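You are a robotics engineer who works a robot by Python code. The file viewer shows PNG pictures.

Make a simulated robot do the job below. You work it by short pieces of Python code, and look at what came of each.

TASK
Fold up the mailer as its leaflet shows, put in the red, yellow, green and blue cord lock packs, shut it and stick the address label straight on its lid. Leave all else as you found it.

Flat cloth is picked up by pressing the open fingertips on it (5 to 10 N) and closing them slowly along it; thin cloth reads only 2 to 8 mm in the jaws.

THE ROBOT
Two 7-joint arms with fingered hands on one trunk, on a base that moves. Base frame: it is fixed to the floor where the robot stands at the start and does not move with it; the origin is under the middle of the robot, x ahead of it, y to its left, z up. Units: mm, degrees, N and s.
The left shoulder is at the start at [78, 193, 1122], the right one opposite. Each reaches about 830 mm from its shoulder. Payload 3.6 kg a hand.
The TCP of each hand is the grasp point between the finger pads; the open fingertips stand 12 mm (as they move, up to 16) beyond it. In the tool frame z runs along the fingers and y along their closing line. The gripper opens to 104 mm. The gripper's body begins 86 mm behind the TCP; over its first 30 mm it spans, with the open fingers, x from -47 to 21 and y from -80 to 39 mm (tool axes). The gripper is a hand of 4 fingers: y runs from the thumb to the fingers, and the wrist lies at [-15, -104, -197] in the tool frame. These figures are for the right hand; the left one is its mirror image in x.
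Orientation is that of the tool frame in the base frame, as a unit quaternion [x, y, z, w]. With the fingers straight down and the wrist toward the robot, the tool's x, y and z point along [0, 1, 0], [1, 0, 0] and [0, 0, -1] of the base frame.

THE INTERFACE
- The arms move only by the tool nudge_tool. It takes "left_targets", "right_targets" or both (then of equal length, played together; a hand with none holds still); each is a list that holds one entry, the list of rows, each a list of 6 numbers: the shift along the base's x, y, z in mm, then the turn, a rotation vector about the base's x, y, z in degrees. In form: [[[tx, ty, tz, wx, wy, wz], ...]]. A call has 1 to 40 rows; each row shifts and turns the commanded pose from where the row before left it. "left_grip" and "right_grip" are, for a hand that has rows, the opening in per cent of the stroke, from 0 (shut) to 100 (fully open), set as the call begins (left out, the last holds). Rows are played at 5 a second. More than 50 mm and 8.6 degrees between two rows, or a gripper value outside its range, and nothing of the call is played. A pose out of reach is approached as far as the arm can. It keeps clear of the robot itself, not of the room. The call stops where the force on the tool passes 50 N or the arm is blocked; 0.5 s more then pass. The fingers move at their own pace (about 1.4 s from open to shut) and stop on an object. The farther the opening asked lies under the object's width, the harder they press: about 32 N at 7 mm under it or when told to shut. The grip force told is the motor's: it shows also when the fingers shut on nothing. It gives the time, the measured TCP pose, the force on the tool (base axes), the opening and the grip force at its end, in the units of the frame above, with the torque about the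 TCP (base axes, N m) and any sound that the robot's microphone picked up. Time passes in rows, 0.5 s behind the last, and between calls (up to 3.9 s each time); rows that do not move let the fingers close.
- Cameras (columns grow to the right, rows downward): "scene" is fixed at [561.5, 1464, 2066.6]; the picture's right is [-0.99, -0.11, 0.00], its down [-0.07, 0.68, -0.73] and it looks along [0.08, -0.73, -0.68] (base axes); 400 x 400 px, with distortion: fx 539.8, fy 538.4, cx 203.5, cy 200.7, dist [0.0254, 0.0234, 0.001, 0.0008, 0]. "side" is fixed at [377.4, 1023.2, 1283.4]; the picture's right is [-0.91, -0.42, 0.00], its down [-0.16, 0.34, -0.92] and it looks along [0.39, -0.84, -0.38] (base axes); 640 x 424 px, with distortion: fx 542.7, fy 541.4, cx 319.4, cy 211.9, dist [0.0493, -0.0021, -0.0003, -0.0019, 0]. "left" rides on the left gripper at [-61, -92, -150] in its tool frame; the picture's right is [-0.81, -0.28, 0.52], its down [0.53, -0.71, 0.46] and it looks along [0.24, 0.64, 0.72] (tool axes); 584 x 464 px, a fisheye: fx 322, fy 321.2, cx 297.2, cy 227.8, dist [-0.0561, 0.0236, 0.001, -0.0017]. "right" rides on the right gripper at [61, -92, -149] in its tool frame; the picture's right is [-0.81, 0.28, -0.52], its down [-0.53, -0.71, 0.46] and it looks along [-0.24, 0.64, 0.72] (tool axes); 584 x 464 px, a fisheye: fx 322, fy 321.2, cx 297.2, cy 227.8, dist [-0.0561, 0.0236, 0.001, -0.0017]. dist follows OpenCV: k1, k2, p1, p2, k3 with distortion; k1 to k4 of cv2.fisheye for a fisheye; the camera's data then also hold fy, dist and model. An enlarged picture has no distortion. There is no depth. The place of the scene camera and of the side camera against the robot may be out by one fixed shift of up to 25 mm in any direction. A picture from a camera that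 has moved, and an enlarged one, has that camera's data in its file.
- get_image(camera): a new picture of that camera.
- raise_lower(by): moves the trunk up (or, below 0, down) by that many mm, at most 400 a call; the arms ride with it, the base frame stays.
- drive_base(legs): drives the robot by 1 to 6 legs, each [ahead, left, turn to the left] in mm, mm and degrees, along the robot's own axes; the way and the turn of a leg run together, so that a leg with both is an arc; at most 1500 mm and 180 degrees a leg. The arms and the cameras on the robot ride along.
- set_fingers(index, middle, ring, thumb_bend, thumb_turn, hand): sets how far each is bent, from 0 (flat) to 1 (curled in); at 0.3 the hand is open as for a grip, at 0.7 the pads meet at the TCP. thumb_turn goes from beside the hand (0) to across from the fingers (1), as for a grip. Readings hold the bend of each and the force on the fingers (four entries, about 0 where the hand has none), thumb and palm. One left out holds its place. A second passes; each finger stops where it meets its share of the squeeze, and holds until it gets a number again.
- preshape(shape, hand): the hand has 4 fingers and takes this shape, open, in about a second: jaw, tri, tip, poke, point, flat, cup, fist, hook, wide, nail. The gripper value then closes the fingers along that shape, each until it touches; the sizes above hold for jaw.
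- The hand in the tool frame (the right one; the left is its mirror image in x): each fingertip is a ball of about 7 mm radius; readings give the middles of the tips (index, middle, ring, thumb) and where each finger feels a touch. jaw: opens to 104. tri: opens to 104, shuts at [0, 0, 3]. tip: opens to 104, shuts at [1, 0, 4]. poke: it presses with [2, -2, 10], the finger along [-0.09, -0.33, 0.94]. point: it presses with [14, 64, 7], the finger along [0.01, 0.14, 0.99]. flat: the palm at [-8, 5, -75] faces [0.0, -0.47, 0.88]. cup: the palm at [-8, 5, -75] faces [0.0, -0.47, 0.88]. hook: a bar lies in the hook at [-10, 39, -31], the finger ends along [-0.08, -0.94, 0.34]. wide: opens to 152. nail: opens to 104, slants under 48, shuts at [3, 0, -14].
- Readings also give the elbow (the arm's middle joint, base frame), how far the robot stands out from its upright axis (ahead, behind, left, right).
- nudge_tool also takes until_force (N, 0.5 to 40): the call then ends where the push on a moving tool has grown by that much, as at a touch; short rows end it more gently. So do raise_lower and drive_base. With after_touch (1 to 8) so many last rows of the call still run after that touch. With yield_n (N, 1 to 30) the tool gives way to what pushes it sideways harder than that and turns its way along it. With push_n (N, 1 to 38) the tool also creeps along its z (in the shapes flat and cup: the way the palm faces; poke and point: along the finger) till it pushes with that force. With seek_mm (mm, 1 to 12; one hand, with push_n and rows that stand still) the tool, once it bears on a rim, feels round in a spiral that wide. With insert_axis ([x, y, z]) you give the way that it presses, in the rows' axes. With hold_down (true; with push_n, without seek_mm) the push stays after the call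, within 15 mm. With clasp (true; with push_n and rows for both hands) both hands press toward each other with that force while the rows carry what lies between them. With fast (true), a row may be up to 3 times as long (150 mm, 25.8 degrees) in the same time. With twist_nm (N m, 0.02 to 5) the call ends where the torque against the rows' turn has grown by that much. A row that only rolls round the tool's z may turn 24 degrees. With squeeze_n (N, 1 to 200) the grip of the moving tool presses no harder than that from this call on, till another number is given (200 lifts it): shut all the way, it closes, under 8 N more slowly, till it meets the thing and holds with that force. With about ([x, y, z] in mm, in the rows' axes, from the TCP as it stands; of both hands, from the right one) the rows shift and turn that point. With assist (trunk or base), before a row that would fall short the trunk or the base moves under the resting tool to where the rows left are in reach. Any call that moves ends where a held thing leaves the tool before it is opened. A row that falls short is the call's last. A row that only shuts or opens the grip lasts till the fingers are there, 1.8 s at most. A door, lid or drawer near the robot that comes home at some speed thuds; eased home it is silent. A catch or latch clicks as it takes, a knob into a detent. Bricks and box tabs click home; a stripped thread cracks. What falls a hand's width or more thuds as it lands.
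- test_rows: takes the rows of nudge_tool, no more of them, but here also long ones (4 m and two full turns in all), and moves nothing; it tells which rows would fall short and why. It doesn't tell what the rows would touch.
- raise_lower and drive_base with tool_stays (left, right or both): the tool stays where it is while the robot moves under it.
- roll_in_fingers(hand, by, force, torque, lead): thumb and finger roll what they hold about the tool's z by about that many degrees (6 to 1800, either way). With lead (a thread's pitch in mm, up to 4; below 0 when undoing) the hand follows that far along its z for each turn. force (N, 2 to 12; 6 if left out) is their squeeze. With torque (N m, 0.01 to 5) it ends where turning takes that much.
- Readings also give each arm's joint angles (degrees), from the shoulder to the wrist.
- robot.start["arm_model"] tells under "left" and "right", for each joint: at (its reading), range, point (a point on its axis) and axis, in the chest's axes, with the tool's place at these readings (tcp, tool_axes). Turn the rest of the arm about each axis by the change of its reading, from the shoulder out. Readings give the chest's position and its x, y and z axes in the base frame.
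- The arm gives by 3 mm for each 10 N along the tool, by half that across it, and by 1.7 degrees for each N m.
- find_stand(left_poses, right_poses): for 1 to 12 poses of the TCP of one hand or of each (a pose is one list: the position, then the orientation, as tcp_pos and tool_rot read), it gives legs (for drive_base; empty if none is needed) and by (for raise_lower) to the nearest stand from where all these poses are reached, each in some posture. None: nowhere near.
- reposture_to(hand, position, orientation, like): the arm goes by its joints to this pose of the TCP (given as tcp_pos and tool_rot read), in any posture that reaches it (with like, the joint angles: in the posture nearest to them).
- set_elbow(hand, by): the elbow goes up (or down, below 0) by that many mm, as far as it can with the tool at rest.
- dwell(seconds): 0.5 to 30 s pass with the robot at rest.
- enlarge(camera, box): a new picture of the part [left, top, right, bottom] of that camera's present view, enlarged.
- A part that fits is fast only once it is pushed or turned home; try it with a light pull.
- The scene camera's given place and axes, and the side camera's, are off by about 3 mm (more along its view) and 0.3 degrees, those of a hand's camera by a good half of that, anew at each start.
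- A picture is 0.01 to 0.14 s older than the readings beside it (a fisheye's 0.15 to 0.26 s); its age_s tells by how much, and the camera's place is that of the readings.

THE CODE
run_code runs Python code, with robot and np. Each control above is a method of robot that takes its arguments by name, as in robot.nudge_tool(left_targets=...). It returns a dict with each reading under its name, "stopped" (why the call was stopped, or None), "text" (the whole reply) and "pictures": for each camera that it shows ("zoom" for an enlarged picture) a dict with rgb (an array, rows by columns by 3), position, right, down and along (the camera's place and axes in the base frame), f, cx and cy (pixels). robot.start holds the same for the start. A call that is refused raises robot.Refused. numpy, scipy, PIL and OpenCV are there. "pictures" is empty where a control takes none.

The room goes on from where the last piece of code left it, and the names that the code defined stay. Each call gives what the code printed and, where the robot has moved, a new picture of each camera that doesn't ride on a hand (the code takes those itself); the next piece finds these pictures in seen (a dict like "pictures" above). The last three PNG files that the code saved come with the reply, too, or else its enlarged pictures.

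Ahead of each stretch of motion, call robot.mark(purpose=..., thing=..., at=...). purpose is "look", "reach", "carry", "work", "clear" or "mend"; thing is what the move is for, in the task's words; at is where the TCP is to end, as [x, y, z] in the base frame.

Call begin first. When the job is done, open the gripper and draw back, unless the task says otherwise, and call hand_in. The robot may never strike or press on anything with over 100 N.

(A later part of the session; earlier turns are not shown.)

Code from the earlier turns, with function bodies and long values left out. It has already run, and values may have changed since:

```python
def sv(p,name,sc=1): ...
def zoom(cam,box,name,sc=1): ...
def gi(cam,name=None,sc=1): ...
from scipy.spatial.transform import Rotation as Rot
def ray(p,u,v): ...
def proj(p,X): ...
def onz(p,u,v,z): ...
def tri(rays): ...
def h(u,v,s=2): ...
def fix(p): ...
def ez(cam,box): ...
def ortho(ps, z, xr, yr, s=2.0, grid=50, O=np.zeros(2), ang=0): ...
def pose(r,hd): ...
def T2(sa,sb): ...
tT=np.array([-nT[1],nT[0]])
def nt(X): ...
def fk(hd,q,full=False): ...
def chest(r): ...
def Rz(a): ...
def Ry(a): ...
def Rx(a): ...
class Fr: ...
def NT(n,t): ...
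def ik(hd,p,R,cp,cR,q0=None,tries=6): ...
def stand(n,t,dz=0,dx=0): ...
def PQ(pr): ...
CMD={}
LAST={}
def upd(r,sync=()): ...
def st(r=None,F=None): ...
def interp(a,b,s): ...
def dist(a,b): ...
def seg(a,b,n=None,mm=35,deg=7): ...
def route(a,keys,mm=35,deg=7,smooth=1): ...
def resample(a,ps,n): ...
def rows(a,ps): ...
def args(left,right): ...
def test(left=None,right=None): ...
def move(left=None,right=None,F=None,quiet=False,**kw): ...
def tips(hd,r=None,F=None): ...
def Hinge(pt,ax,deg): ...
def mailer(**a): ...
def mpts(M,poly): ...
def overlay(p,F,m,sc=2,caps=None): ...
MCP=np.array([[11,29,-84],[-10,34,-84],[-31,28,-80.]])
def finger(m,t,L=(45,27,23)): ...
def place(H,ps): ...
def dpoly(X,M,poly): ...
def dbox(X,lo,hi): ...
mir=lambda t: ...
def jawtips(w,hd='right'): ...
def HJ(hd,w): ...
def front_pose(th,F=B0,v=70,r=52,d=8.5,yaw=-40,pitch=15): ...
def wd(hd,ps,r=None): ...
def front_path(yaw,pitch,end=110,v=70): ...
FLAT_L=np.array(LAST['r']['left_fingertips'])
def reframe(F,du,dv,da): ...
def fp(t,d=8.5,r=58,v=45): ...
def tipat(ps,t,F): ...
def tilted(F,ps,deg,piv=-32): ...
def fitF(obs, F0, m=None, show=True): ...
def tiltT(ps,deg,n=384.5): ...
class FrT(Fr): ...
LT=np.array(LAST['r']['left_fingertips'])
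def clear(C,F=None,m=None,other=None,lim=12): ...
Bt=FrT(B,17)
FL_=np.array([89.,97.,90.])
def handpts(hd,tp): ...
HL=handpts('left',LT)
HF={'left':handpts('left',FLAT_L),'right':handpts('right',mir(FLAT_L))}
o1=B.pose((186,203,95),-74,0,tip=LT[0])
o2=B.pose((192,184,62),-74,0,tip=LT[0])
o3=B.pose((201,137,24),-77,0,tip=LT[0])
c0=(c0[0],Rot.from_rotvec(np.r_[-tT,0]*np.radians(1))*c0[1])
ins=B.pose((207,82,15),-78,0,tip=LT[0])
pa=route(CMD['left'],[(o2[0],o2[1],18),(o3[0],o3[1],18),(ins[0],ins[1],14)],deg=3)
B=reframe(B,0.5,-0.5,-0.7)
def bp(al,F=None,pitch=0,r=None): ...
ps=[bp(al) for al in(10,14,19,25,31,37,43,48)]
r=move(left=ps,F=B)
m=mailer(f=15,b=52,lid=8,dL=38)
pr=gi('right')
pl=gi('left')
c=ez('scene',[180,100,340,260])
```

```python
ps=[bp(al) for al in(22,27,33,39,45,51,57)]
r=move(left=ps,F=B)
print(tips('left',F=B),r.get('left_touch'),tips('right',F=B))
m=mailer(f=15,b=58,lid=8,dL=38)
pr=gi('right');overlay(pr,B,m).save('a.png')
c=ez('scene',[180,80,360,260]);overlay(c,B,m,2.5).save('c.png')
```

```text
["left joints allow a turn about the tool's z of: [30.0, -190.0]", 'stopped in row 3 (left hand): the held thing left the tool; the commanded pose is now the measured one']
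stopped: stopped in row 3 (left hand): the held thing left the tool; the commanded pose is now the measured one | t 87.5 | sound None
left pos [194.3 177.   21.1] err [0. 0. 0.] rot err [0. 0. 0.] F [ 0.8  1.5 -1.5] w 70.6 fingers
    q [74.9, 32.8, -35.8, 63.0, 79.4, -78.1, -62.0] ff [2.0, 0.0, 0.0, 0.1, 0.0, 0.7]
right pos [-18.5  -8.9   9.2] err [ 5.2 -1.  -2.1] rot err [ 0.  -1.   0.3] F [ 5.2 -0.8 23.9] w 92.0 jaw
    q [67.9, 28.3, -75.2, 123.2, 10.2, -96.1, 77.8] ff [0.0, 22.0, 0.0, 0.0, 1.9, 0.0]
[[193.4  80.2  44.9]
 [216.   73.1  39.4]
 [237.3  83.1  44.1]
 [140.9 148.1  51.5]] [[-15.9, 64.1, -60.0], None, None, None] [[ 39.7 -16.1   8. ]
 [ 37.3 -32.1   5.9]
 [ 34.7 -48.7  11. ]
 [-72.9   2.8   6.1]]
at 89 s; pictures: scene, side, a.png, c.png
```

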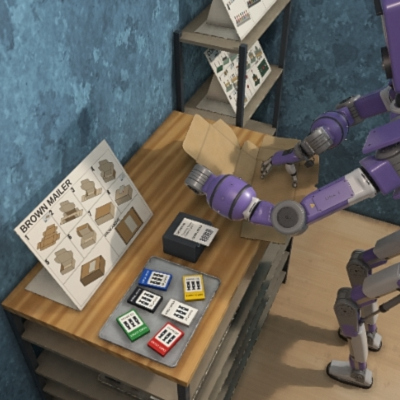

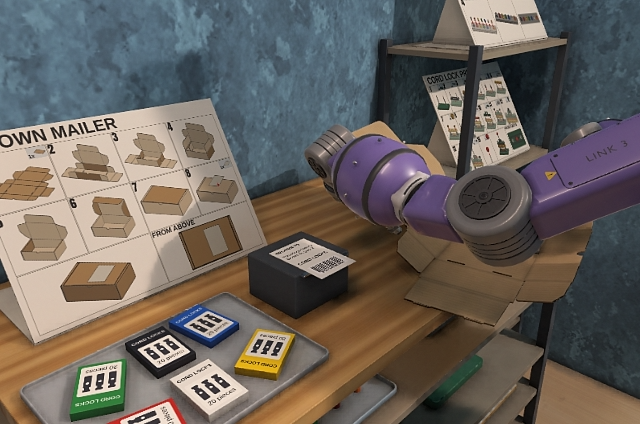

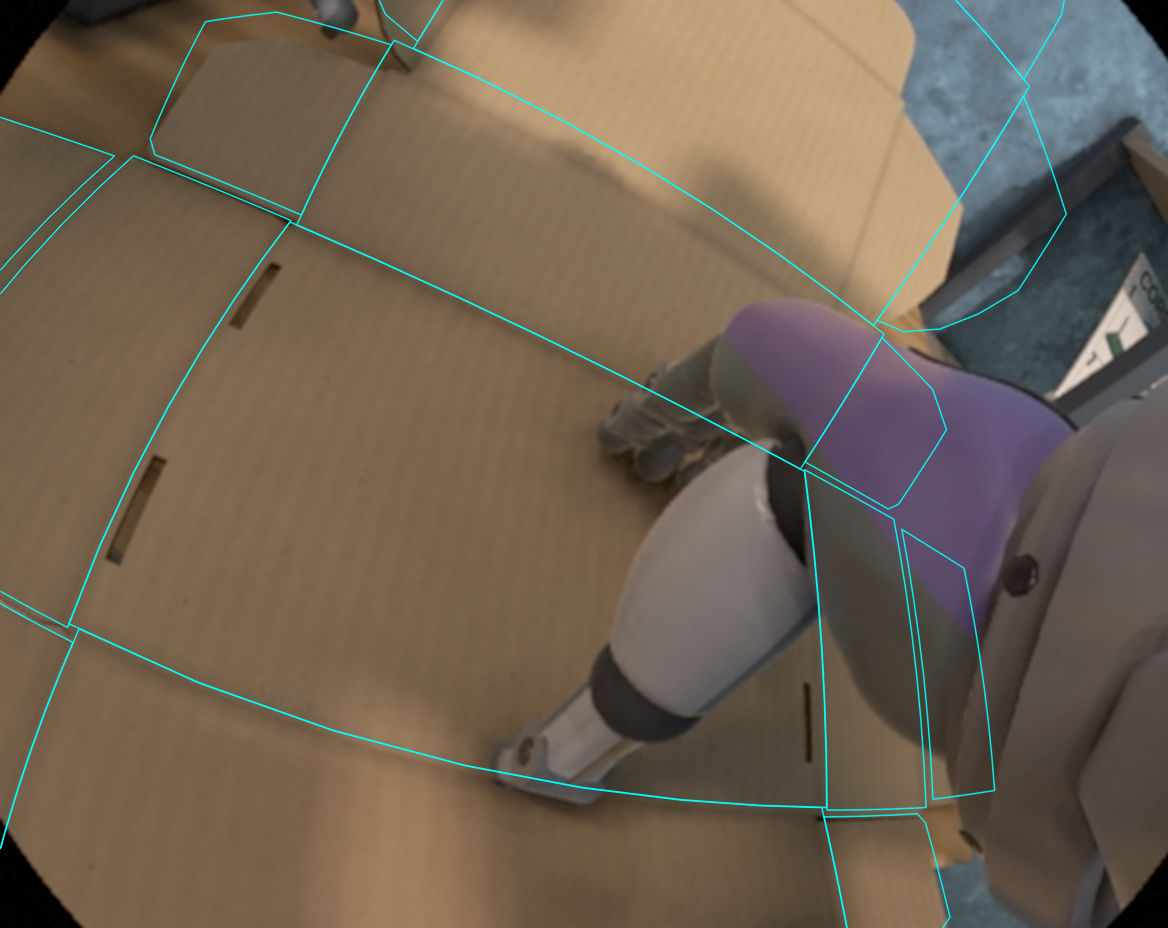

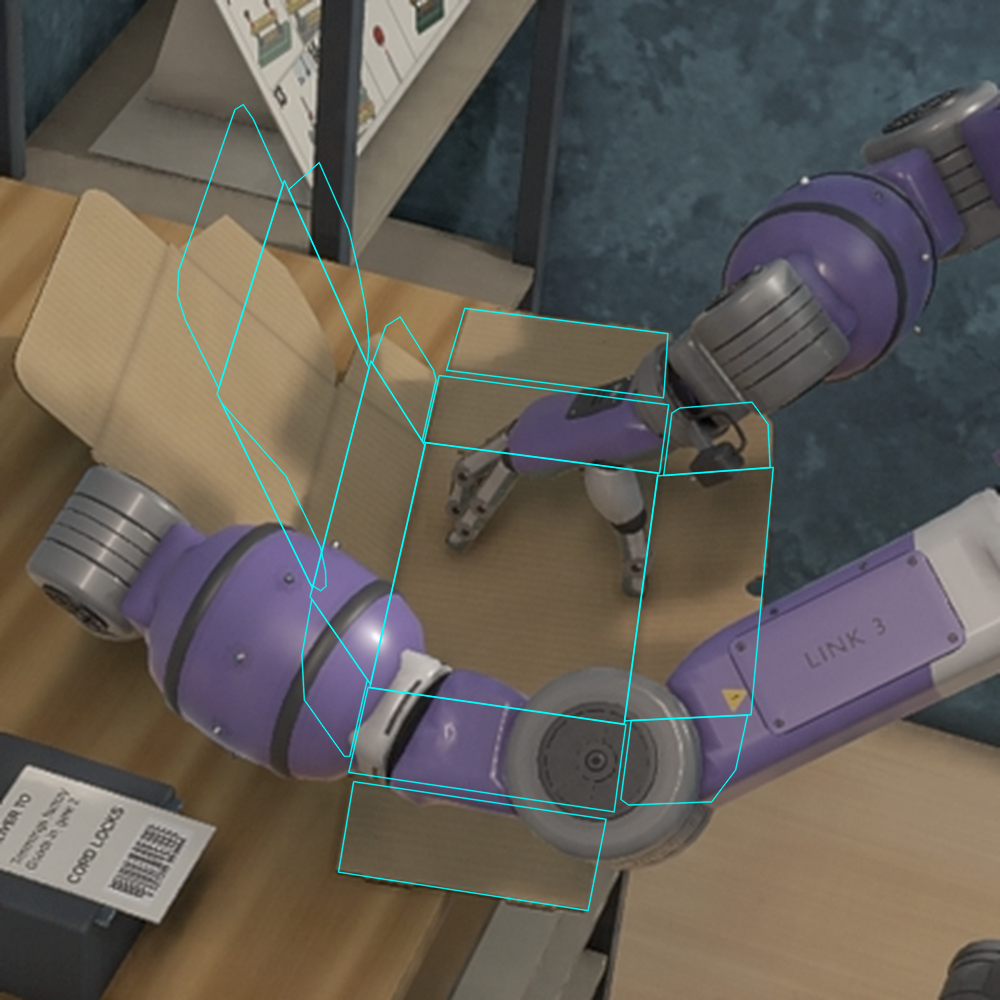

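```python
def follow(hd,ps,F=None,tries=5,quiet=False,**kw):
    ps=list(ps)
    for k in range(tries):
        r=move(**{hd:ps},F=F,quiet=True,**kw)
        if r['stopped'] is None or 'held thing' not in r['stopped']:break
        print('resume after:',r['stopped'][:60])
        cur=pose(r,hd);n=int(r['stopped'].split('row ')[1].split()[0]) if 'row ' in r['stopped'] else len(ps)
        d=[dist(cur,p)[0]+2*dist(cur,p)[1] for p in ps[:n+1]];i=int(np.argmin(d))
        ps=ps[i+1:] or ps[-1:]
        if dist(cur,ps[0])[0]>45 or dist(cur,ps[0])[1]>8: ps=seg(cur,ps[0],2)+ps[1:]
        kw={a:b for a,b in kw.items() if not a.endswith('_grip')}
    if not quiet:
        if 'sound' in r['text'].lower() or 'heard' in r['text'].lower():print([l for l in r['text'].split('\n') if 'sound' in l.lower() or 'heard' in l.lower()])
        st(r,F)
    return r
ps=[bp(al) for al in(27,33,39,45,51,57,63,69)]
r=follow('left',ps,F=B)
print(tips('left',F=B),r.get('left_touch'),tips('right',F=B))
m=mailer(f=15,b=70,lid=8,dL=38)
pr=gi('right');overlay(pr,B,m).save('a.png')
c=ez('scene',[180,80,360,260]);overlay(c,B,m,2.5).save('c.png')
```

```text
resume after: stopped in row 3 (left hand): the held thing left the tool; 
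resume after: stopped in row 3 (left hand): the held thing left the tool; 
stopped: None | t 95.4 | sound None
left pos [148.8 170.5  85. ] err [ 1.2 -0.6  1.4] rot err [ 0.2 -0.3  0.3] F [ 1.9 -0.4 -1.8] w 72.6 fingers
    q [76.2, 36.4, -34.8, 75.9, 85.0, -90.6, -63.6] ff [1.4, 0.0, 0.0, 0.0, 0.7, 0.0]
right pos [-18.9  -8.6  10.5] err [ 4.9 -0.7 -0.8] rot err [ 0.1 -0.6  0.3] F [ 1.8 -1.1 25.5] w 92.7 jaw
    q [67.9, 28.3, -75.1, 123.3, 10.5, -96.2, 77.7] ff [0.0, 21.4, 0.0, 0.1, 3.9, 0.0]
[[122.3  77.4 108.7]
 [142.3  64.6 103.3]
 [165.4  68.6 108.2]
 [ 86.  156.6 118.1]] [[-19.1, 65.9, -55.6], None, None, [-63.5, 30.0, -35.0]] [[ 39.4 -15.8   8.9]
 [ 36.8 -32.2   7.7]
 [ 34.4 -48.4  11.9]
 [-71.8   5.3   8.2]]
at 97 s; pictures: scene, side, a.png, c.png
```

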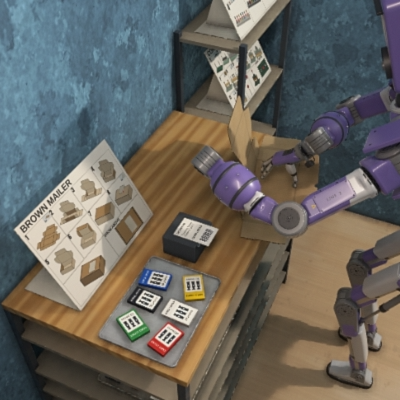

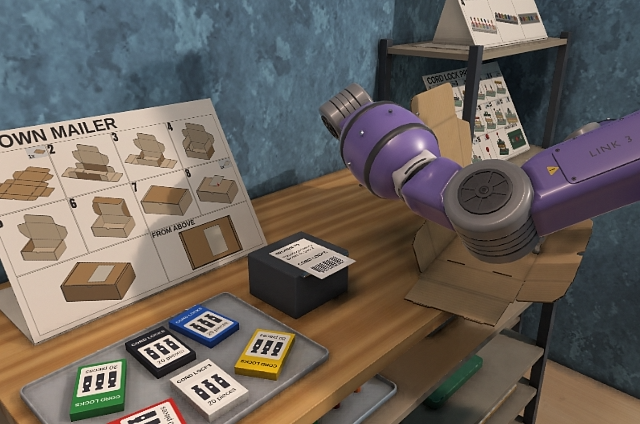

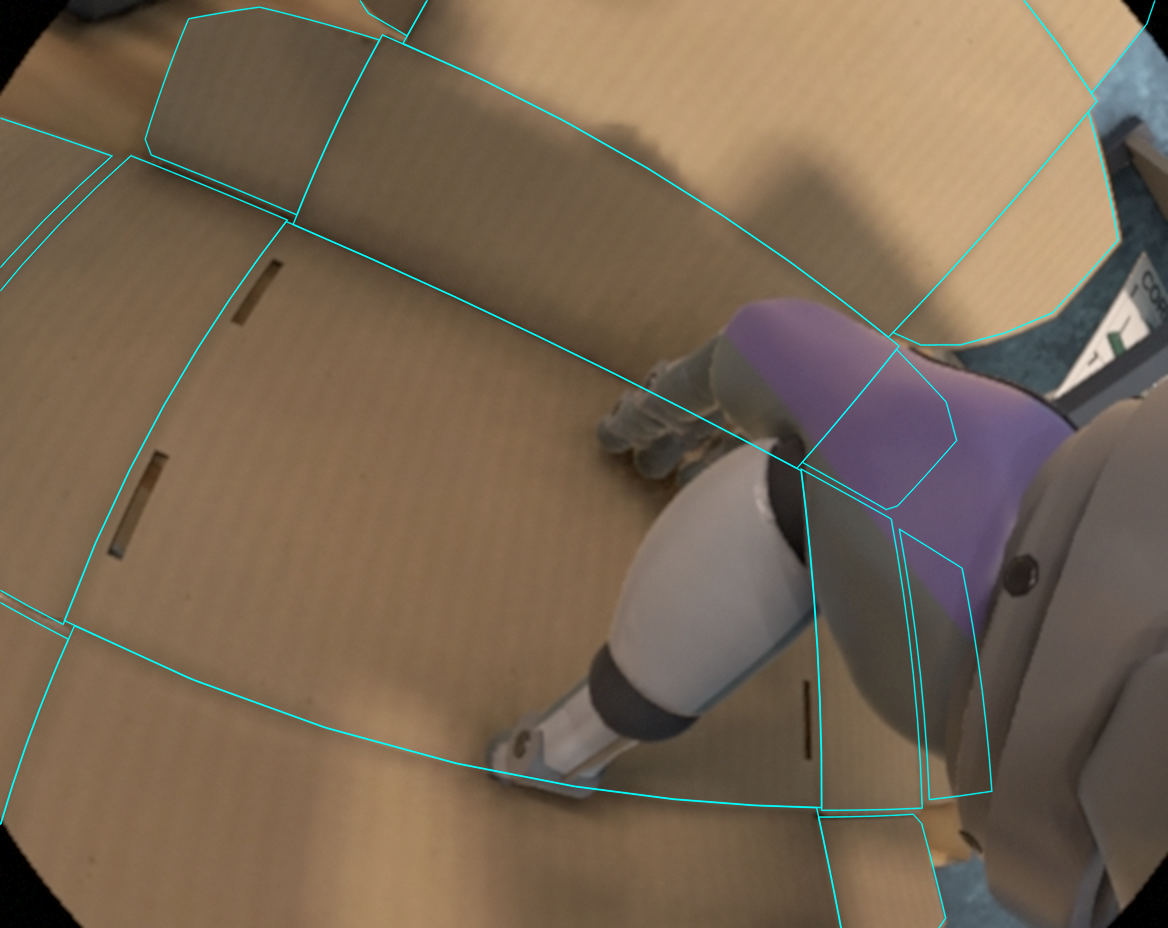

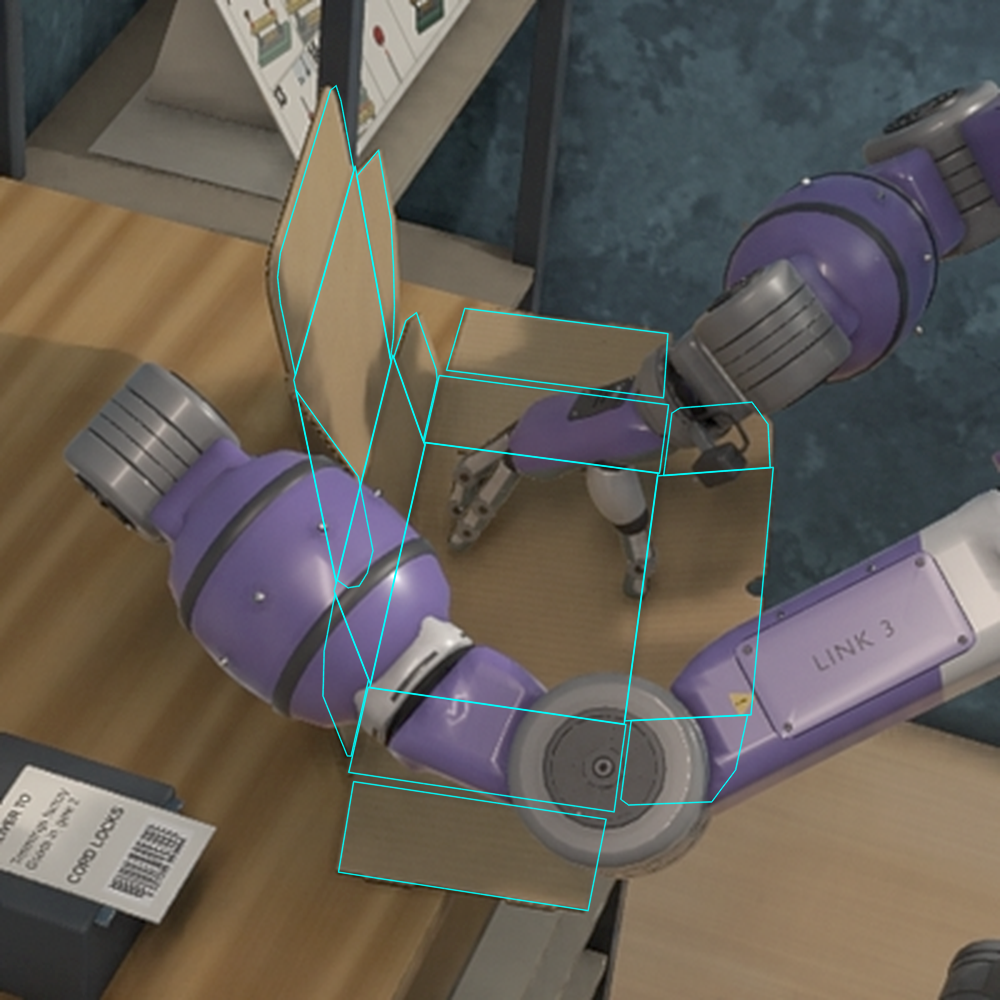

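```python
r=LAST['r'];print(B.inv(r['left_elbow']),B.inv(r['right_elbow']))
HR=handpts('right',r['right_fingertips']);CR=place(HR,pose(r,'right'))
def sub(m,ks):return {k:m[k] for k in ks}
for b in(100,105,110,115):print(b,clear(CR,B,sub(mailer(b=b,lid=8,dL=40),('back','lid','tuck','dR','dL')),lim=25))
FLAT_R=mir(FLAT_L)
for u,v,yaw,pt in((15,10,10,8),(10,10,10,14),(5,0,20,14),(0,0,0,18),(10,-10,35,18)):
    hp=B.pose((u,v,7),yaw,pt,tip=FLAT_R[1]);C=place(HF['right'],hp)
    print(u,v,yaw,pt,'wd',wd('right',[hp]),'n',nt(B.P(u,v,0))[0].round(),clear(C,B,sub(mailer(f=40),('front','efL','efR','base')),lim=10))
    for b in(130,135,140,145):print('   ',b,clear(C,B,sub(mailer(b=b,lid=6,dL=40),('back','lid','tuck','dR','dL','ebR')),place(HL,bp(b-2,r=100)),lim=10))
```

```text
[-75.  391.1 218.2] [-236.9 -264.2  158.5]
100 ['table:middleD 4', 'back:middleP 19', 'lid:middleP 21']
105 ['table:middleD 4', 'back:middleP 13', 'lid:middleP 15']
110 ['table:middleD 4', 'back:middleP 7', 'lid:middleP 8']
115 ['table:middleD 4', 'back:middleP 1', 'lid:palm 2', 'tuck:wrist 14']
15 10 10 8 wd [295] n 448.0 ['table:middleD 3', 'front:thumbP 4', 'base:middleD 0']
    130 ['table:middleD 3']
    135 ['table:middleD 3']
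    140 ['table:middleD 3', 'tuck:wrist -2']
    145 ['table:middleD 3', 'lid:palm 7', 'tuck:wrist -17']
10 10 10 14 wd [302] n 443.0 ['table:middleD 3', 'front:thumbP -13', 'base:middleD 0']
    130 ['table:middleD 3']
    135 ['table:middleD 3']
    140 ['table:middleD 3']
    145 ['table:middleD 3', 'tuck:wrist 4']
5 0 20 14 wd [300] n 441.0 ['table:middleD 3', 'front:thumbP -13', 'base:middleD 0']
    130 ['table:middleD 3']
    135 ['table:middleD 3']
    140 ['table:middleD 3']
    145 ['table:middleD 3', 'tuck:wrist -3']
0 0 0 18 wd [313] n 436.0 ['table:middleD 3', 'front:thumbP -14', 'base:middleD 0']
    130 ['table:middleD 3']
    135 ['table:middleD 3']
    140 ['table:middleD 3']
    145 ['table:middleD 3']
10 -10 35 18 wd [336] n 448.0 ['table:middleD 3', 'front:thumbP -16', 'efR:flange -10', 'base:middleD 0']
    130 ['table:middleD 3']
    135 ['table:middleD 3']
    140 ['table:middleD 3']
    145 ['table:middleD 3']
at 97 s; pictures: none, as the robot has not moved
```

```python
r=follow('left',[bp(al) for al in(76,83,90,97,102,105)],F=B)
print(tips('left',F=B),r.get('left_touch'))
m=mailer(f=15,b=106,lid=8,dL=38)
c=ez('scene',[180,80,360,260]);overlay(c,B,m,2.5).save('a.png')
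robot.mark(purpose='clear',thing='mailer back wall',at=list(map(float,bp(40)[0])))
r=follow('left',[bp(al,r=118) for al in(98,89,79,69,59,50,43,38)],F=B)
print(tips('left',F=B),r.get('left_touch'))
m=mailer(f=15,b=50,lid=0,dL=38)
c=ez('scene',[180,80,360,260]);overlay(c,B,m,2.5).save('b.png')
pr=gi('right');overlay(pr,B,m).save('c.png')
```

```text
stopped: None | t 100.9 | sound None
left pos [ 77.5 170.8  82.5] err [ 0.7 -0.1  1. ] rot err [-0.2  0.1  0.7] F [ 2.8  2.1 -1.1] w 75.5 fingers
    q [65.0, 43.7, -31.4, 96.9, 87.2, -87.6, -53.6] ff [3.6, 0.0, 0.0, 0.1, 3.7, 0.0]
right pos [-20.1  -7.5   9.4] err [ 3.8  0.5 -1.9] rot err [ 0.2 -0.9  0.2] F [ 0.5  0.4 25.6] w 91.9 jaw
    q [67.9, 28.2, -75.2, 123.3, 10.2, -96.2, 77.9] ff [0.0, 22.9, 0.0, 0.0, 2.2, 0.0]
[[ 52.9  76.1 108.9]
 [ 71.1  65.  101.6]
 [ 94.3  69.1 106.4]
 [ 13.3 157.1 116.9]] [[-12.5, 100.8, -25.8], None, None, [-68.6, 28.7, -32.2]]
resume after: stopped in row 7 (left hand): the held thing left the tool; 
resume after: stopped in row 2 (left hand): the held thing left the tool; 
resume after: stopped in row 2 (left hand): the held thing left the tool; 
stopped: None | t 106.6 | sound None
left pos [177.5 172.5  45.4] err [-3.1 -1.8 -0.5] rot err [-0.1  0.3 -0.2] F [1.2 0.2 0.5] w 70.6 fingers
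    q [74.9, 33.4, -33.8, 67.7, 80.1, -83.5, -62.4] ff [0.5, 0.0, 0.0, 0.0, 0.0, 0.0]
right pos [-20.3  -8.    9.2] err [ 3.5  0.  -2.1] rot err [ 0.1 -0.8  0. ] F [ 1.1 -1.3 24.6] w 91.9 jaw
    q [67.9, 28.2, -75.2, 123.3, 10.3, -96.4, 77.9] ff [0.0, 21.7, 0.0, 0.0, 3.1, 0.0]
[[167.   76.1  70. ]
 [190.   67.2  64.3]
 [212.1  75.3  68.9]
 [121.8 148.2  77. ]] [[-17.7, 62.0, -61.8], None, None, None]
at 108 s; pictures: scene, side, a.png, b.png, c.png
```

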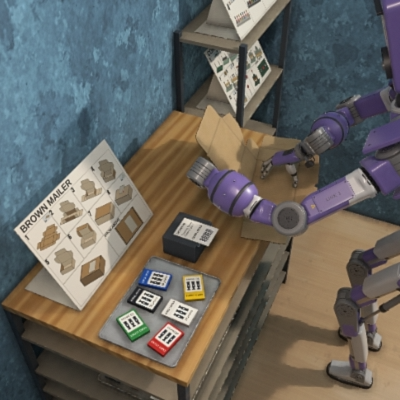

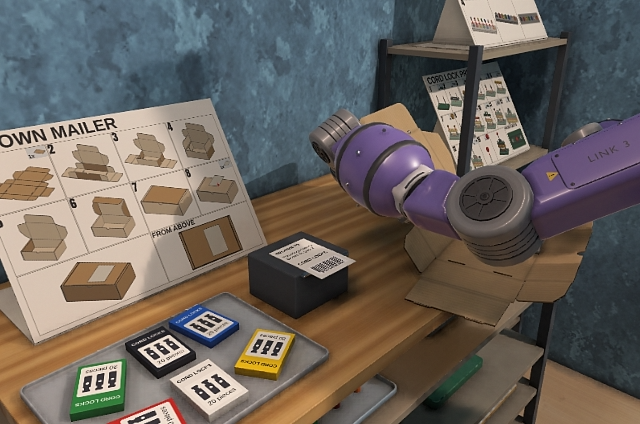

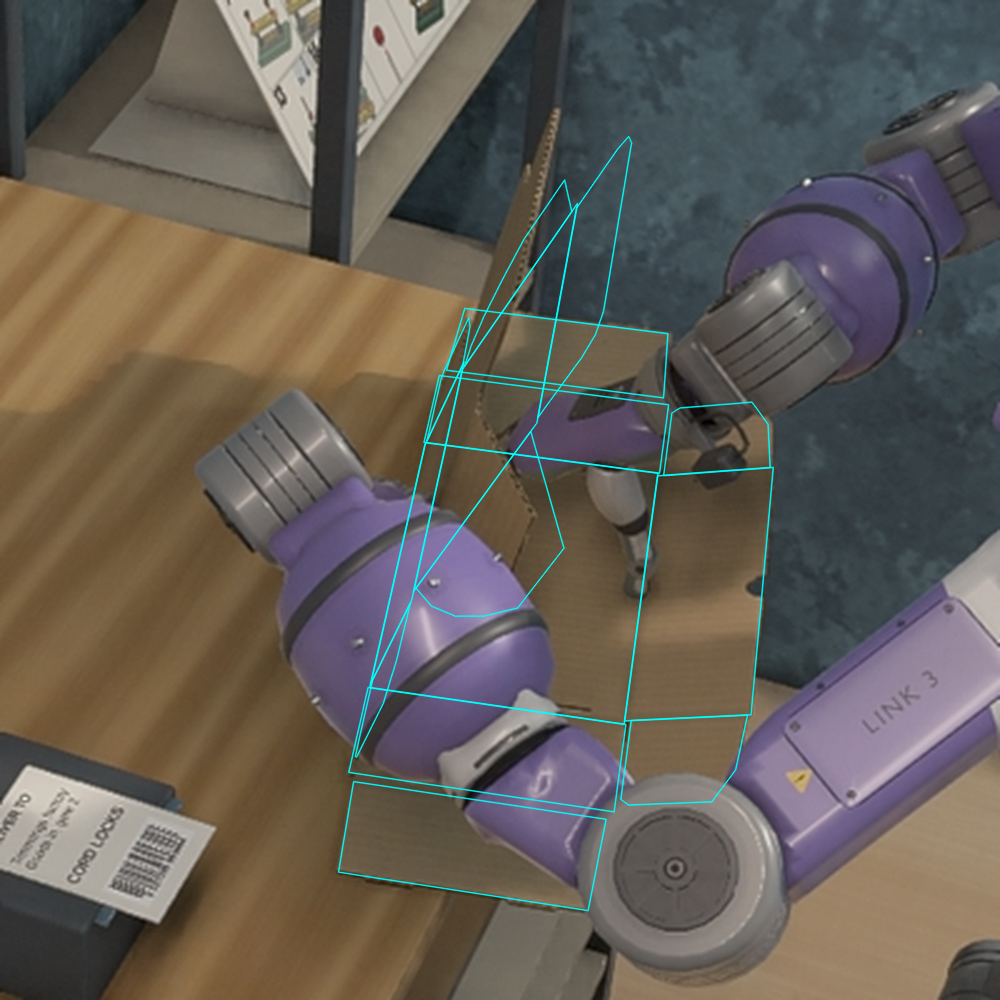

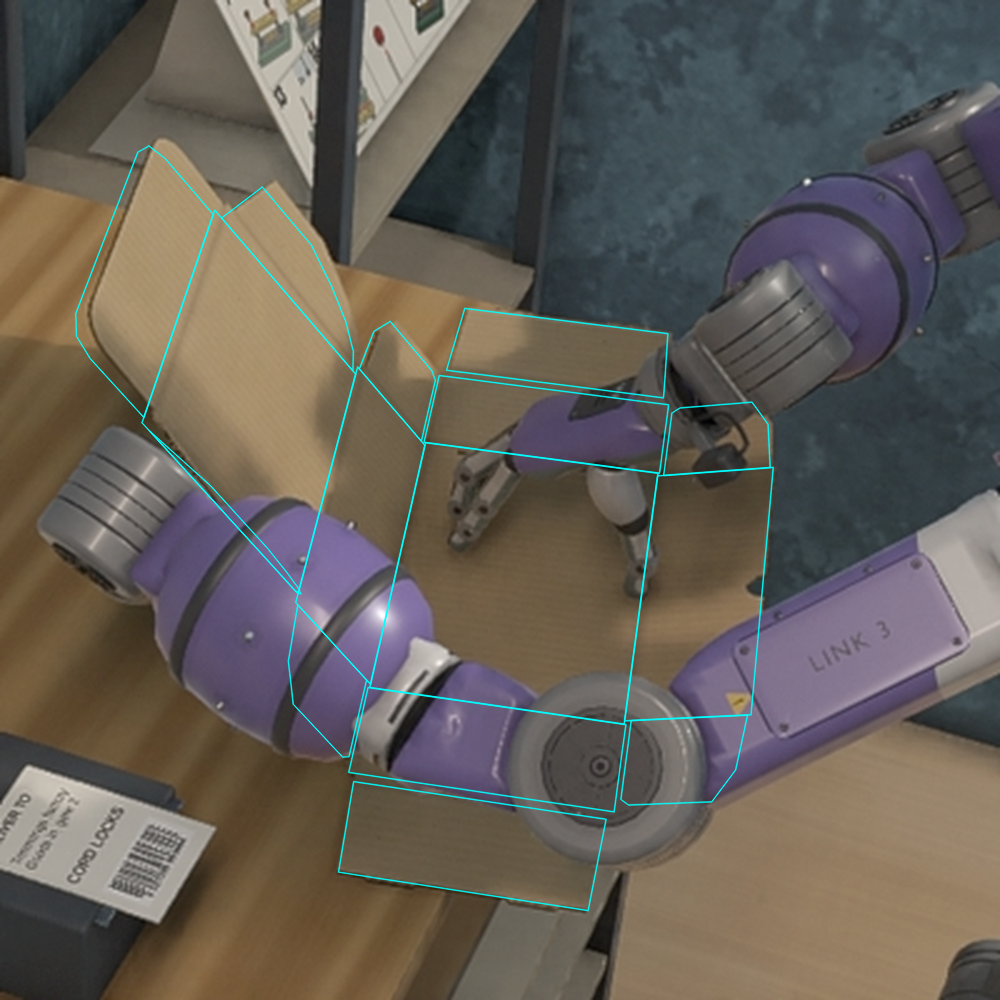

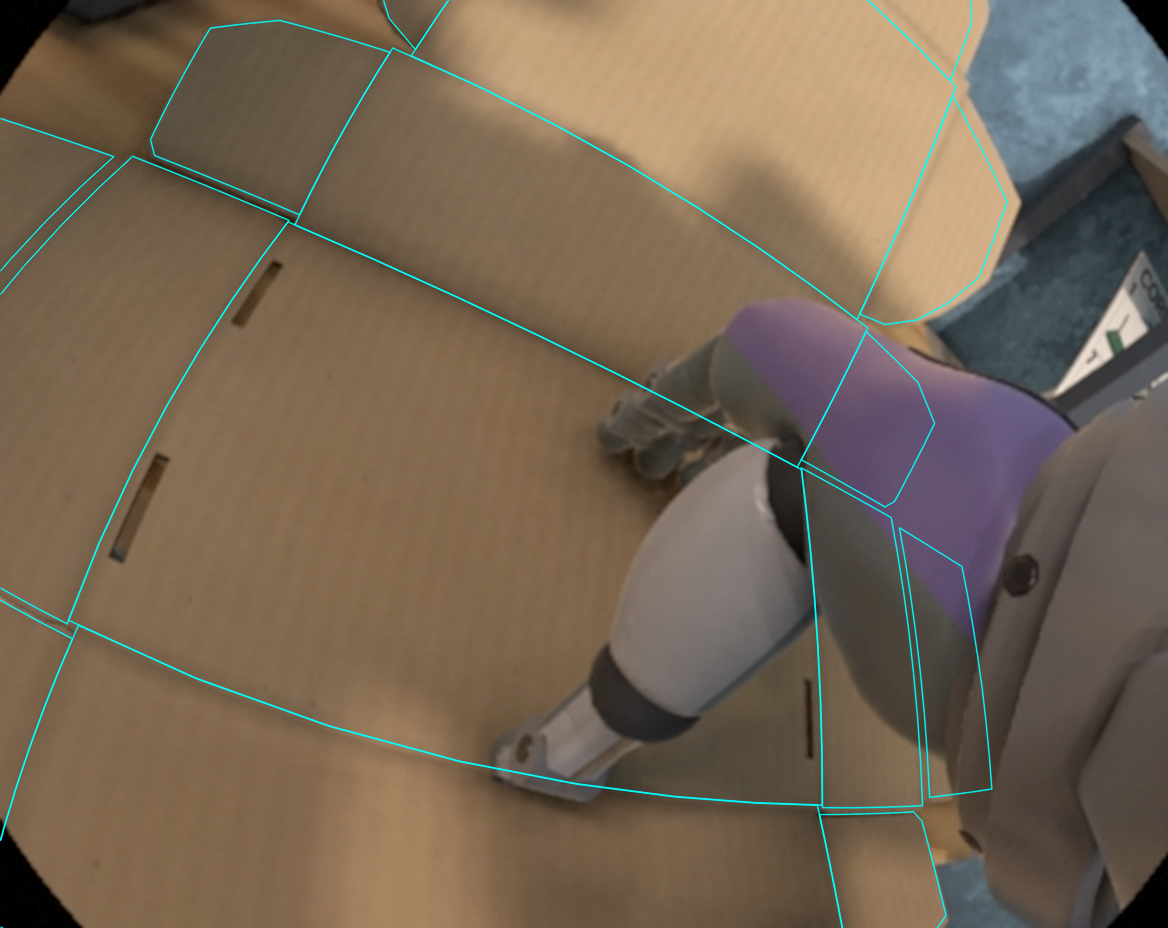

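```python
CMD['left']=pose(LAST['r'],'left')
r=follow('left',[bp(35,r=118),bp(32,r=118)],F=B,quiet=True);print(r['left_finger forces'])
c=pose(r,'right');CMD['right']=c
robot.mark(purpose='reach',thing='mailer floor',at=list(map(float,B.pose((12,0,7),8,15,tip=FLAT_R[1])[0])))
r=follow('right',[(c[0]+B.R.apply([-2*k,0,9*k]),c[1]) for k in range(1,6)],F=B)
CMD['right']=pose(r,'right')
r=robot.preshape(shape='flat',hand='right');upd(r);print(r['right_fingertips'],tips('right',F=B))
m=mailer(f=40,b=46,lid=0,dL=38)
c=ez('scene',[180,80,360,260]);overlay(c,B,m,2.5).save('a.png')
pr=gi('right');overlay(pr,B,m).save('b.png')
```

```text
[0.2, 0.0, 0.0, 0.1, 0.0, 0.0]
stopped: None | t 113.0 | sound None
left pos [188.1 176.   37.4] err [4.2 0.6 1.6] rot err [ 0.1 -0.2  0.1] F [ 1.  -0.2  0. ] w 69.9 fingers
    q [74.3, 33.2, -33.6, 66.6, 79.0, -81.5, -62.0] ff [0.0, 0.0, 0.1, 0.0, 0.0, 0.0]
right pos [-34.4  -7.6  41.1] err [ -4.1   0.8 -13.1] rot err [0.9 3.1 0.3] F [-0.4 -0.5  0.8] w 103.8 jaw
    q [69.5, 27.6, -71.3, 128.2, 16.7, -103.4, 76.6] ff [0.0, 0.0, 0.0, 0.1, 0.1, 0.1]
[[11.5, 96.1, -22.7], [-11.4, 102.2, -15.6], [-31.8, 94.7, -20.7], [46.0, 54.7, -48.6]] [[ 62.6 -16.8  61.1]
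 [ 63.6 -40.5  53.8]
 [ 52.1 -58.9  59.1]
 [ 30.1  25.4  88.3]]
at 114 s; pictures: scene, side, a.png, b.png
```

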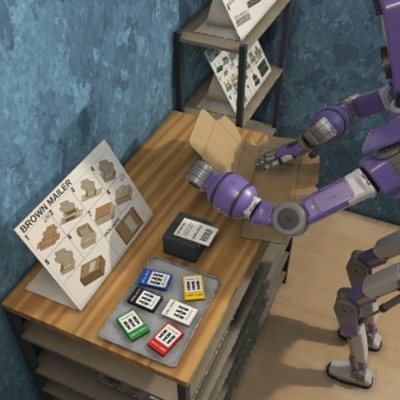

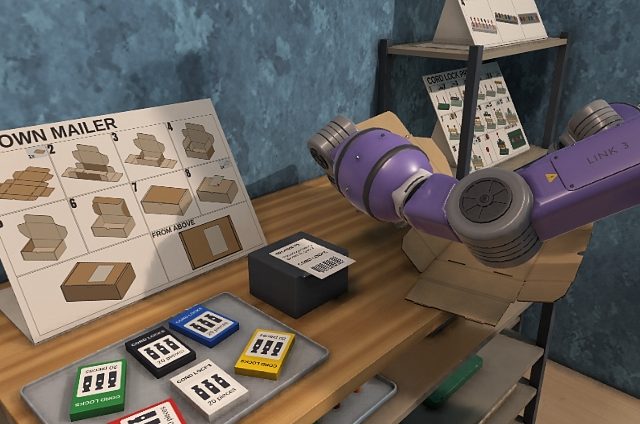

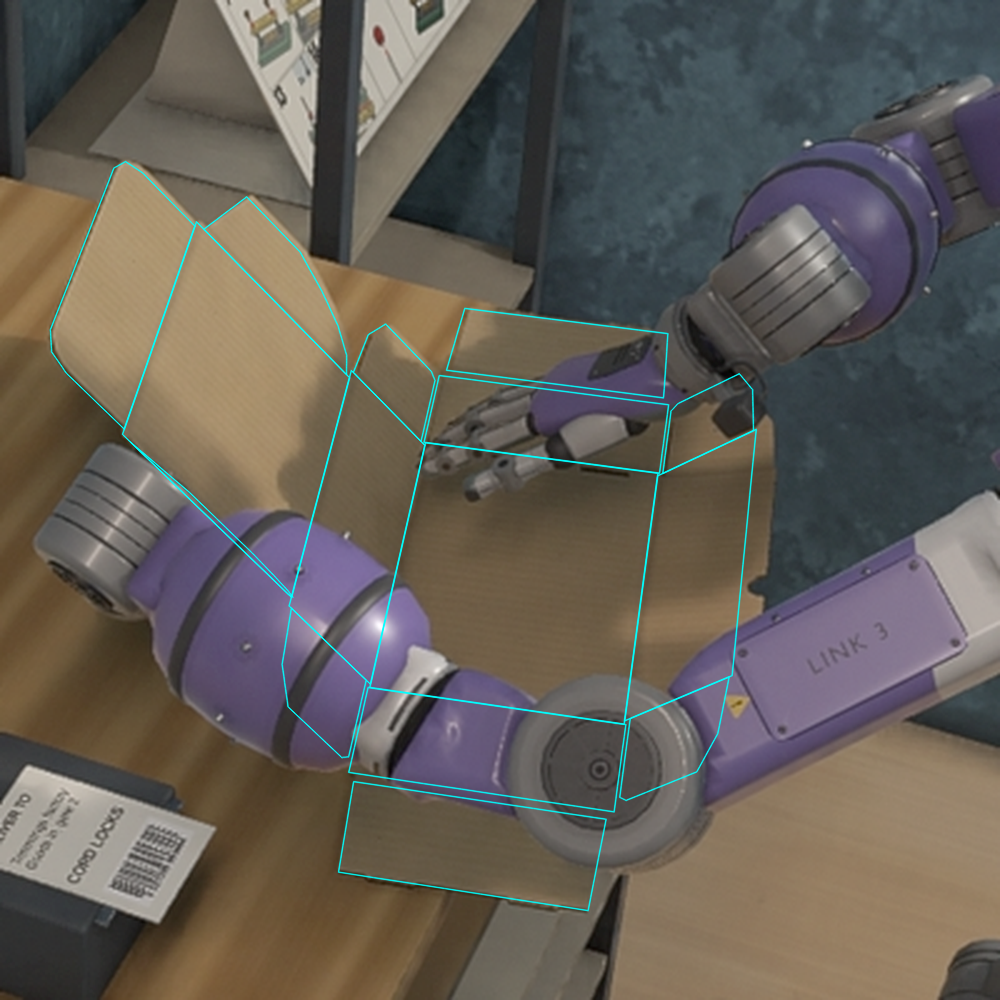

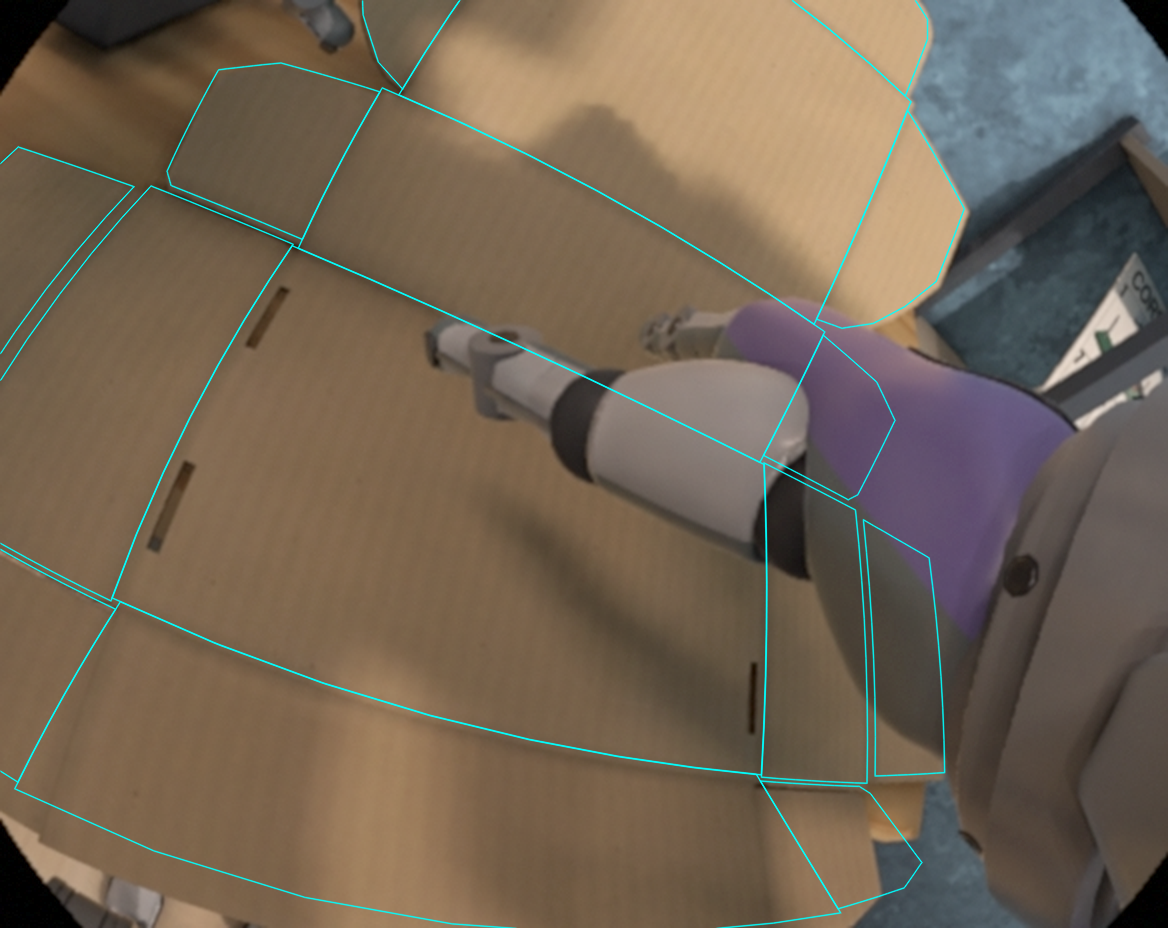

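```python
hp=B.pose((16,8,8),6,16,tip=FLAT_R[1]);hh=(hp[0]+[0,0,9],hp[1])
CMD['right']=pose(LAST['r'],'right')
pa=route(CMD['right'],[hh],mm=18,deg=4,smooth=0)
for p in pa:print(clear(place(HF['right'],p),B,mailer(f=15,b=46),lim=10),end='')
test(right=pa)
r=move(right=pa,F=B);print(tips('right',F=B),r['right_fingertips'])
CMD['right']=pose(r,'right')
r=move(right=seg(CMD['right'],hp,3)+[hp]*5,push_n=18,hold_down=True,F=B);print(tips('right',F=B),r['right_fingertips'],r['right_touch'])
pr=gi('right');overlay(pr,B,mailer(f=15,b=46,dL=38)).save('b.png')
```

```text
[][][][][][][]every row is in reach
right fingertips at the last pose, as now bent (base frame): [[470.0, 45.0, 842.0], [478.0, 22.0, 837.0], [469.0, 1.0, 839.0], [424.0, 79.0, 854.0]]
["right joints allow a turn about the tool's z of: [90.0, -100.0]"]
stopped: None | t 115.7 | sound None
left pos [187.9 175.9  36.9] err [4.  0.6 1.1] rot err [ 0.1 -0.2  0.1] F [-0.3 -0.4  0.6] w 69.9 fingers
    q [74.3, 33.2, -33.6, 66.6, 79.0, -81.4, -62.0] ff [0.1, 0.0, 0.0, 0.1, 0.0, 0.0]
right pos [-81.1   6.5 -32.7] err [ 0.1 -1.7 -2.4] rot err [-0.3 -0.1  0. ] F [ 0.7 -0.2 -0.2] w 96.1 flat
    q [58.5, 39.2, -90.6, 130.7, -19.5, -77.1, 78.4] ff [0.0, 0.0, 0.1, 0.0, 0.0, 0.0]
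[[  2.2  27.4  17.7]
 [ 16.2   6.2  15. ]
 [  9.9 -16.2  17.6]
 [-44.1  50.6  28.8]] [[11.8, 95.7, -24.9], [-10.8, 106.1, -19.0], [-32.4, 98.5, -23.7], [39.6, 56.9, -47.8]]
["right joints allow a turn about the tool's z of: [100.0, -100.0]"]
stopped: None | t 117.8 | sound None
left pos [187.4 175.9  36.6] err [3.4 0.6 0.8] rot err [ 0.1 -0.2  0.1] F [-0.7 -0.6  0. ] w 70.0 fingers
    q [74.3, 33.2, -33.6, 66.6, 79.0, -81.4, -62.0] ff [0.0, 0.0, 0.0, 0.1, 0.0, 0.1]
right pos [-82.8   8.6 -54.8] err [0. 0. 0.] rot err [0. 0. 0.] F [ 2.4 -2.4 17. ] w 0.2 flat
    q [54.7, 39.1, -91.4, 126.1, -27.5, -72.7, 82.2] ff [5.4, 7.0, 4.2, 0.1, 0.2, 0.0]
[[ -0.7  29.3   3.6]
 [ 13.8   6.7   3.1]
 [  5.5 -16.2   2.6]
 [-48.2  52.9   8.4]] [[12.6, 98.2, -27.8], [-11.3, 109.6, -23.5], [-33.3, 99.5, -26.5], [40.9, 57.3, -46.9]] [[12.0, 97.0, -23.8], [-10.7, 107.7, -19.3], [-32.9, 97.2, -23.0], None]
at 118 s; pictures: scene, side, b.png
```

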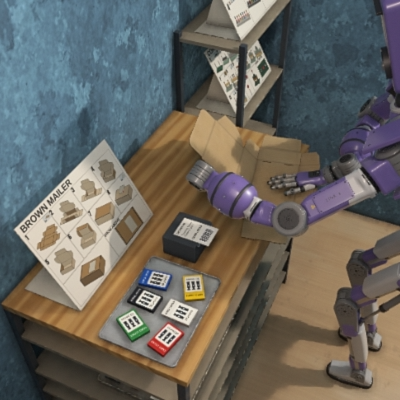

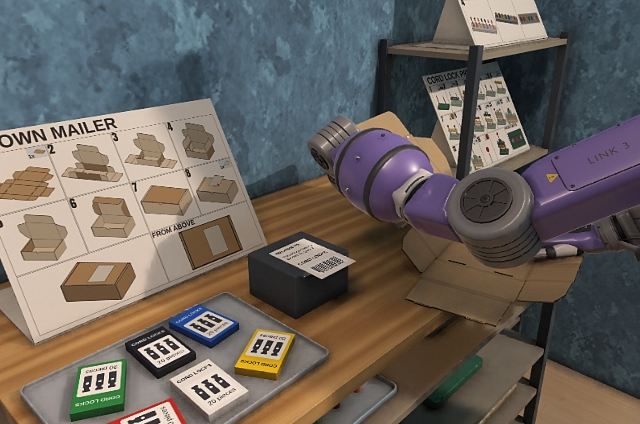

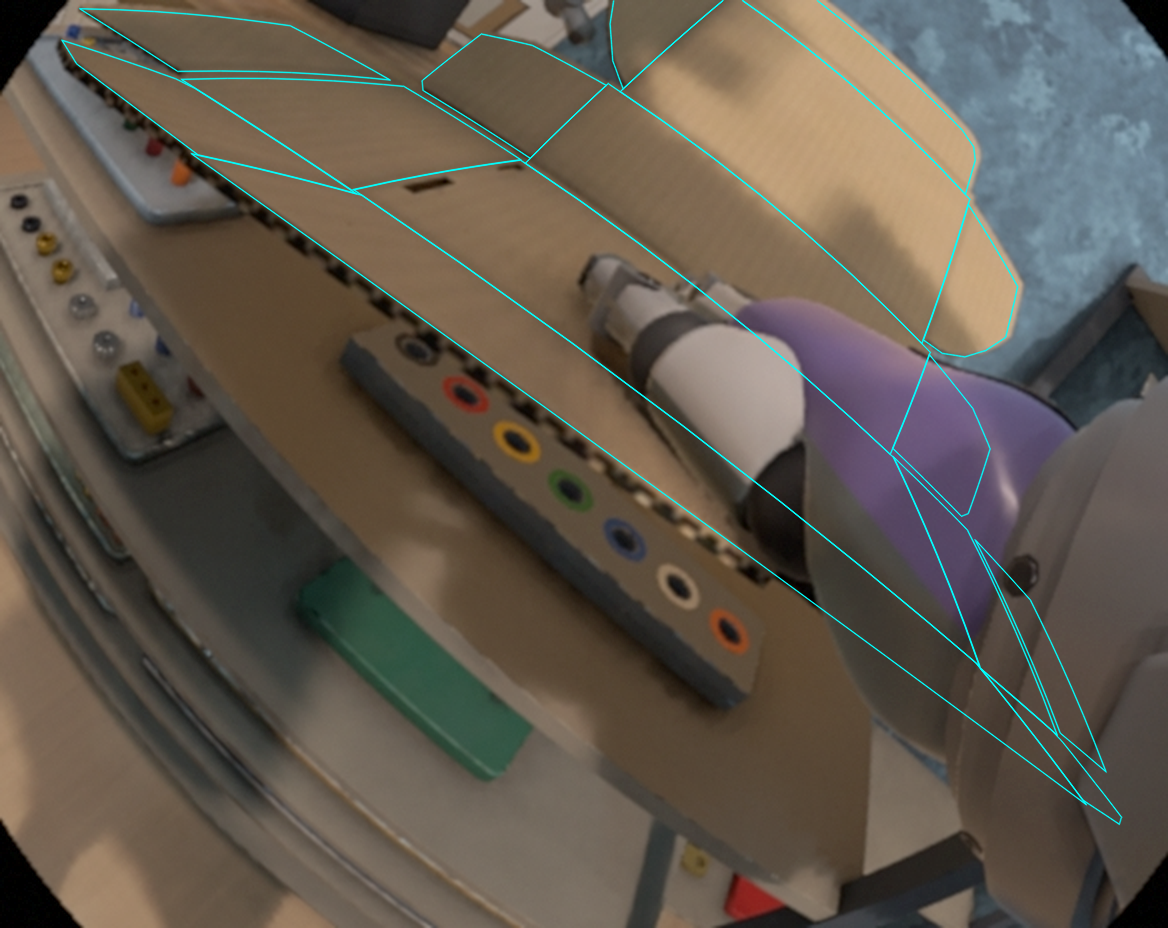

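```python
CMD['left']=pose(LAST['r'],'left')
def bq(al,r=None):
    a=np.radians(al);r=np.interp(al,[35,90,140],[118,112,100]) if r is None else r
    v=np.interp(al,[35,50,75],[78,82,93]);yaw=np.interp(al,[15,70,110,145],[-81,-100,-100,-88])
    return B.pose((77+r*np.cos(a),v,-1.5+r*np.sin(a)),yaw,0,tip=LT[0])
CR=place(handpts('right',LAST['r']['right_fingertips']),pose(LAST['r'],'right'))
als=[40,48,57,66,75,84,93,102,111,120,128,135,141,145]
for al in als[2::2]+[145]:
    m=mailer(f=15,b=al,lid=6,dL=40);print(al,clear(place(HL,bq(al)),B,m,CR,lim=8),clear(CR,B,sub(m,('back','lid','tuck','dL','dR')),lim=15))
test(left=[bq(a) for a in als])
robot.mark(purpose='work',thing='mailer back wall',at=list(map(float,bq(145)[0])))
r=follow('left',[bq(a) for a in als],F=B)
print(tips('left',F=B),r.get('left_touch'))
m=mailer(f=15,b=145,lid=5,dL=38)
c=ez('scene',[200,100,360,260]);overlay(c,B,m,2.5).save('a.png')
pr=gi('right');overlay(pr,B,m).save('b.png')
pl=gi('left');overlay(pl,B,m).save('c.png')
```

```text
57 ['lid:indexM -9', 'dL:indexP -9'] ['table:ringD -1']
75 ['lid:indexM -5', 'dL:indexM -4'] ['table:ringD -1']
93 ['lid:indexD -5', 'dL:indexM -0'] ['table:ringD -1']
111 ['lid:indexD -5', 'dL:indexM 3'] ['table:ringD -1']
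128 ['back:middleD 8', 'lid:indexD -6', 'dL:indexD 4'] ['table:ringD -1']
141 ['back:middleD 1', 'lid:indexD -6', 'dL:indexD 4'] ['table:ringD -1']
145 ['back:middleD -0', 'lid:indexD -6', 'dL:indexD 4'] ['table:ringD -1']
every row is in reach
left fingertips at the last pose, as now bent (base frame): [[469.0, 111.0, 878.0], [491.0, 99.0, 873.0], [514.0, 107.0, 878.0], [430.0, 185.0, 885.0]]
stopped: None | t 121.1 | sound None
left pos [  5.2 189.7  34.5] err [ 1.3 -0.2  3.8] rot err [-1.7 -0.4  0.6] F [5.3 6.3 4.4] w 82.5 fingers
    q [40.6, 53.3, -22.9, 116.7, 80.6, -71.1, -41.4] ff [8.7, 0.0, 0.1, 0.0, 5.9, 0.0]
right pos [-84.3   9.8 -49.5] err [-1.4  1.4  5.3] rot err [ 0.  -0.7 -0.1] F [-1.8 -2.  17.4] w 96.0 flat
    q [54.5, 39.3, -91.3, 126.7, -28.2, -73.0, 82.2] ff [4.4, 10.1, 3.1, 0.0, 0.0, 0.0]
[[  2.9  88.4  69.6]
 [ 20.7  85.4  56.4]
 [ 42.4  94.3  61.2]
 [-54.3 167.2  71.1]] [[-10.3, 101.8, -29.3], None, None, [-66.8, 26.9, -34.2]]
at 121 s; pictures: scene, side, a.png, b.png, c.png
```

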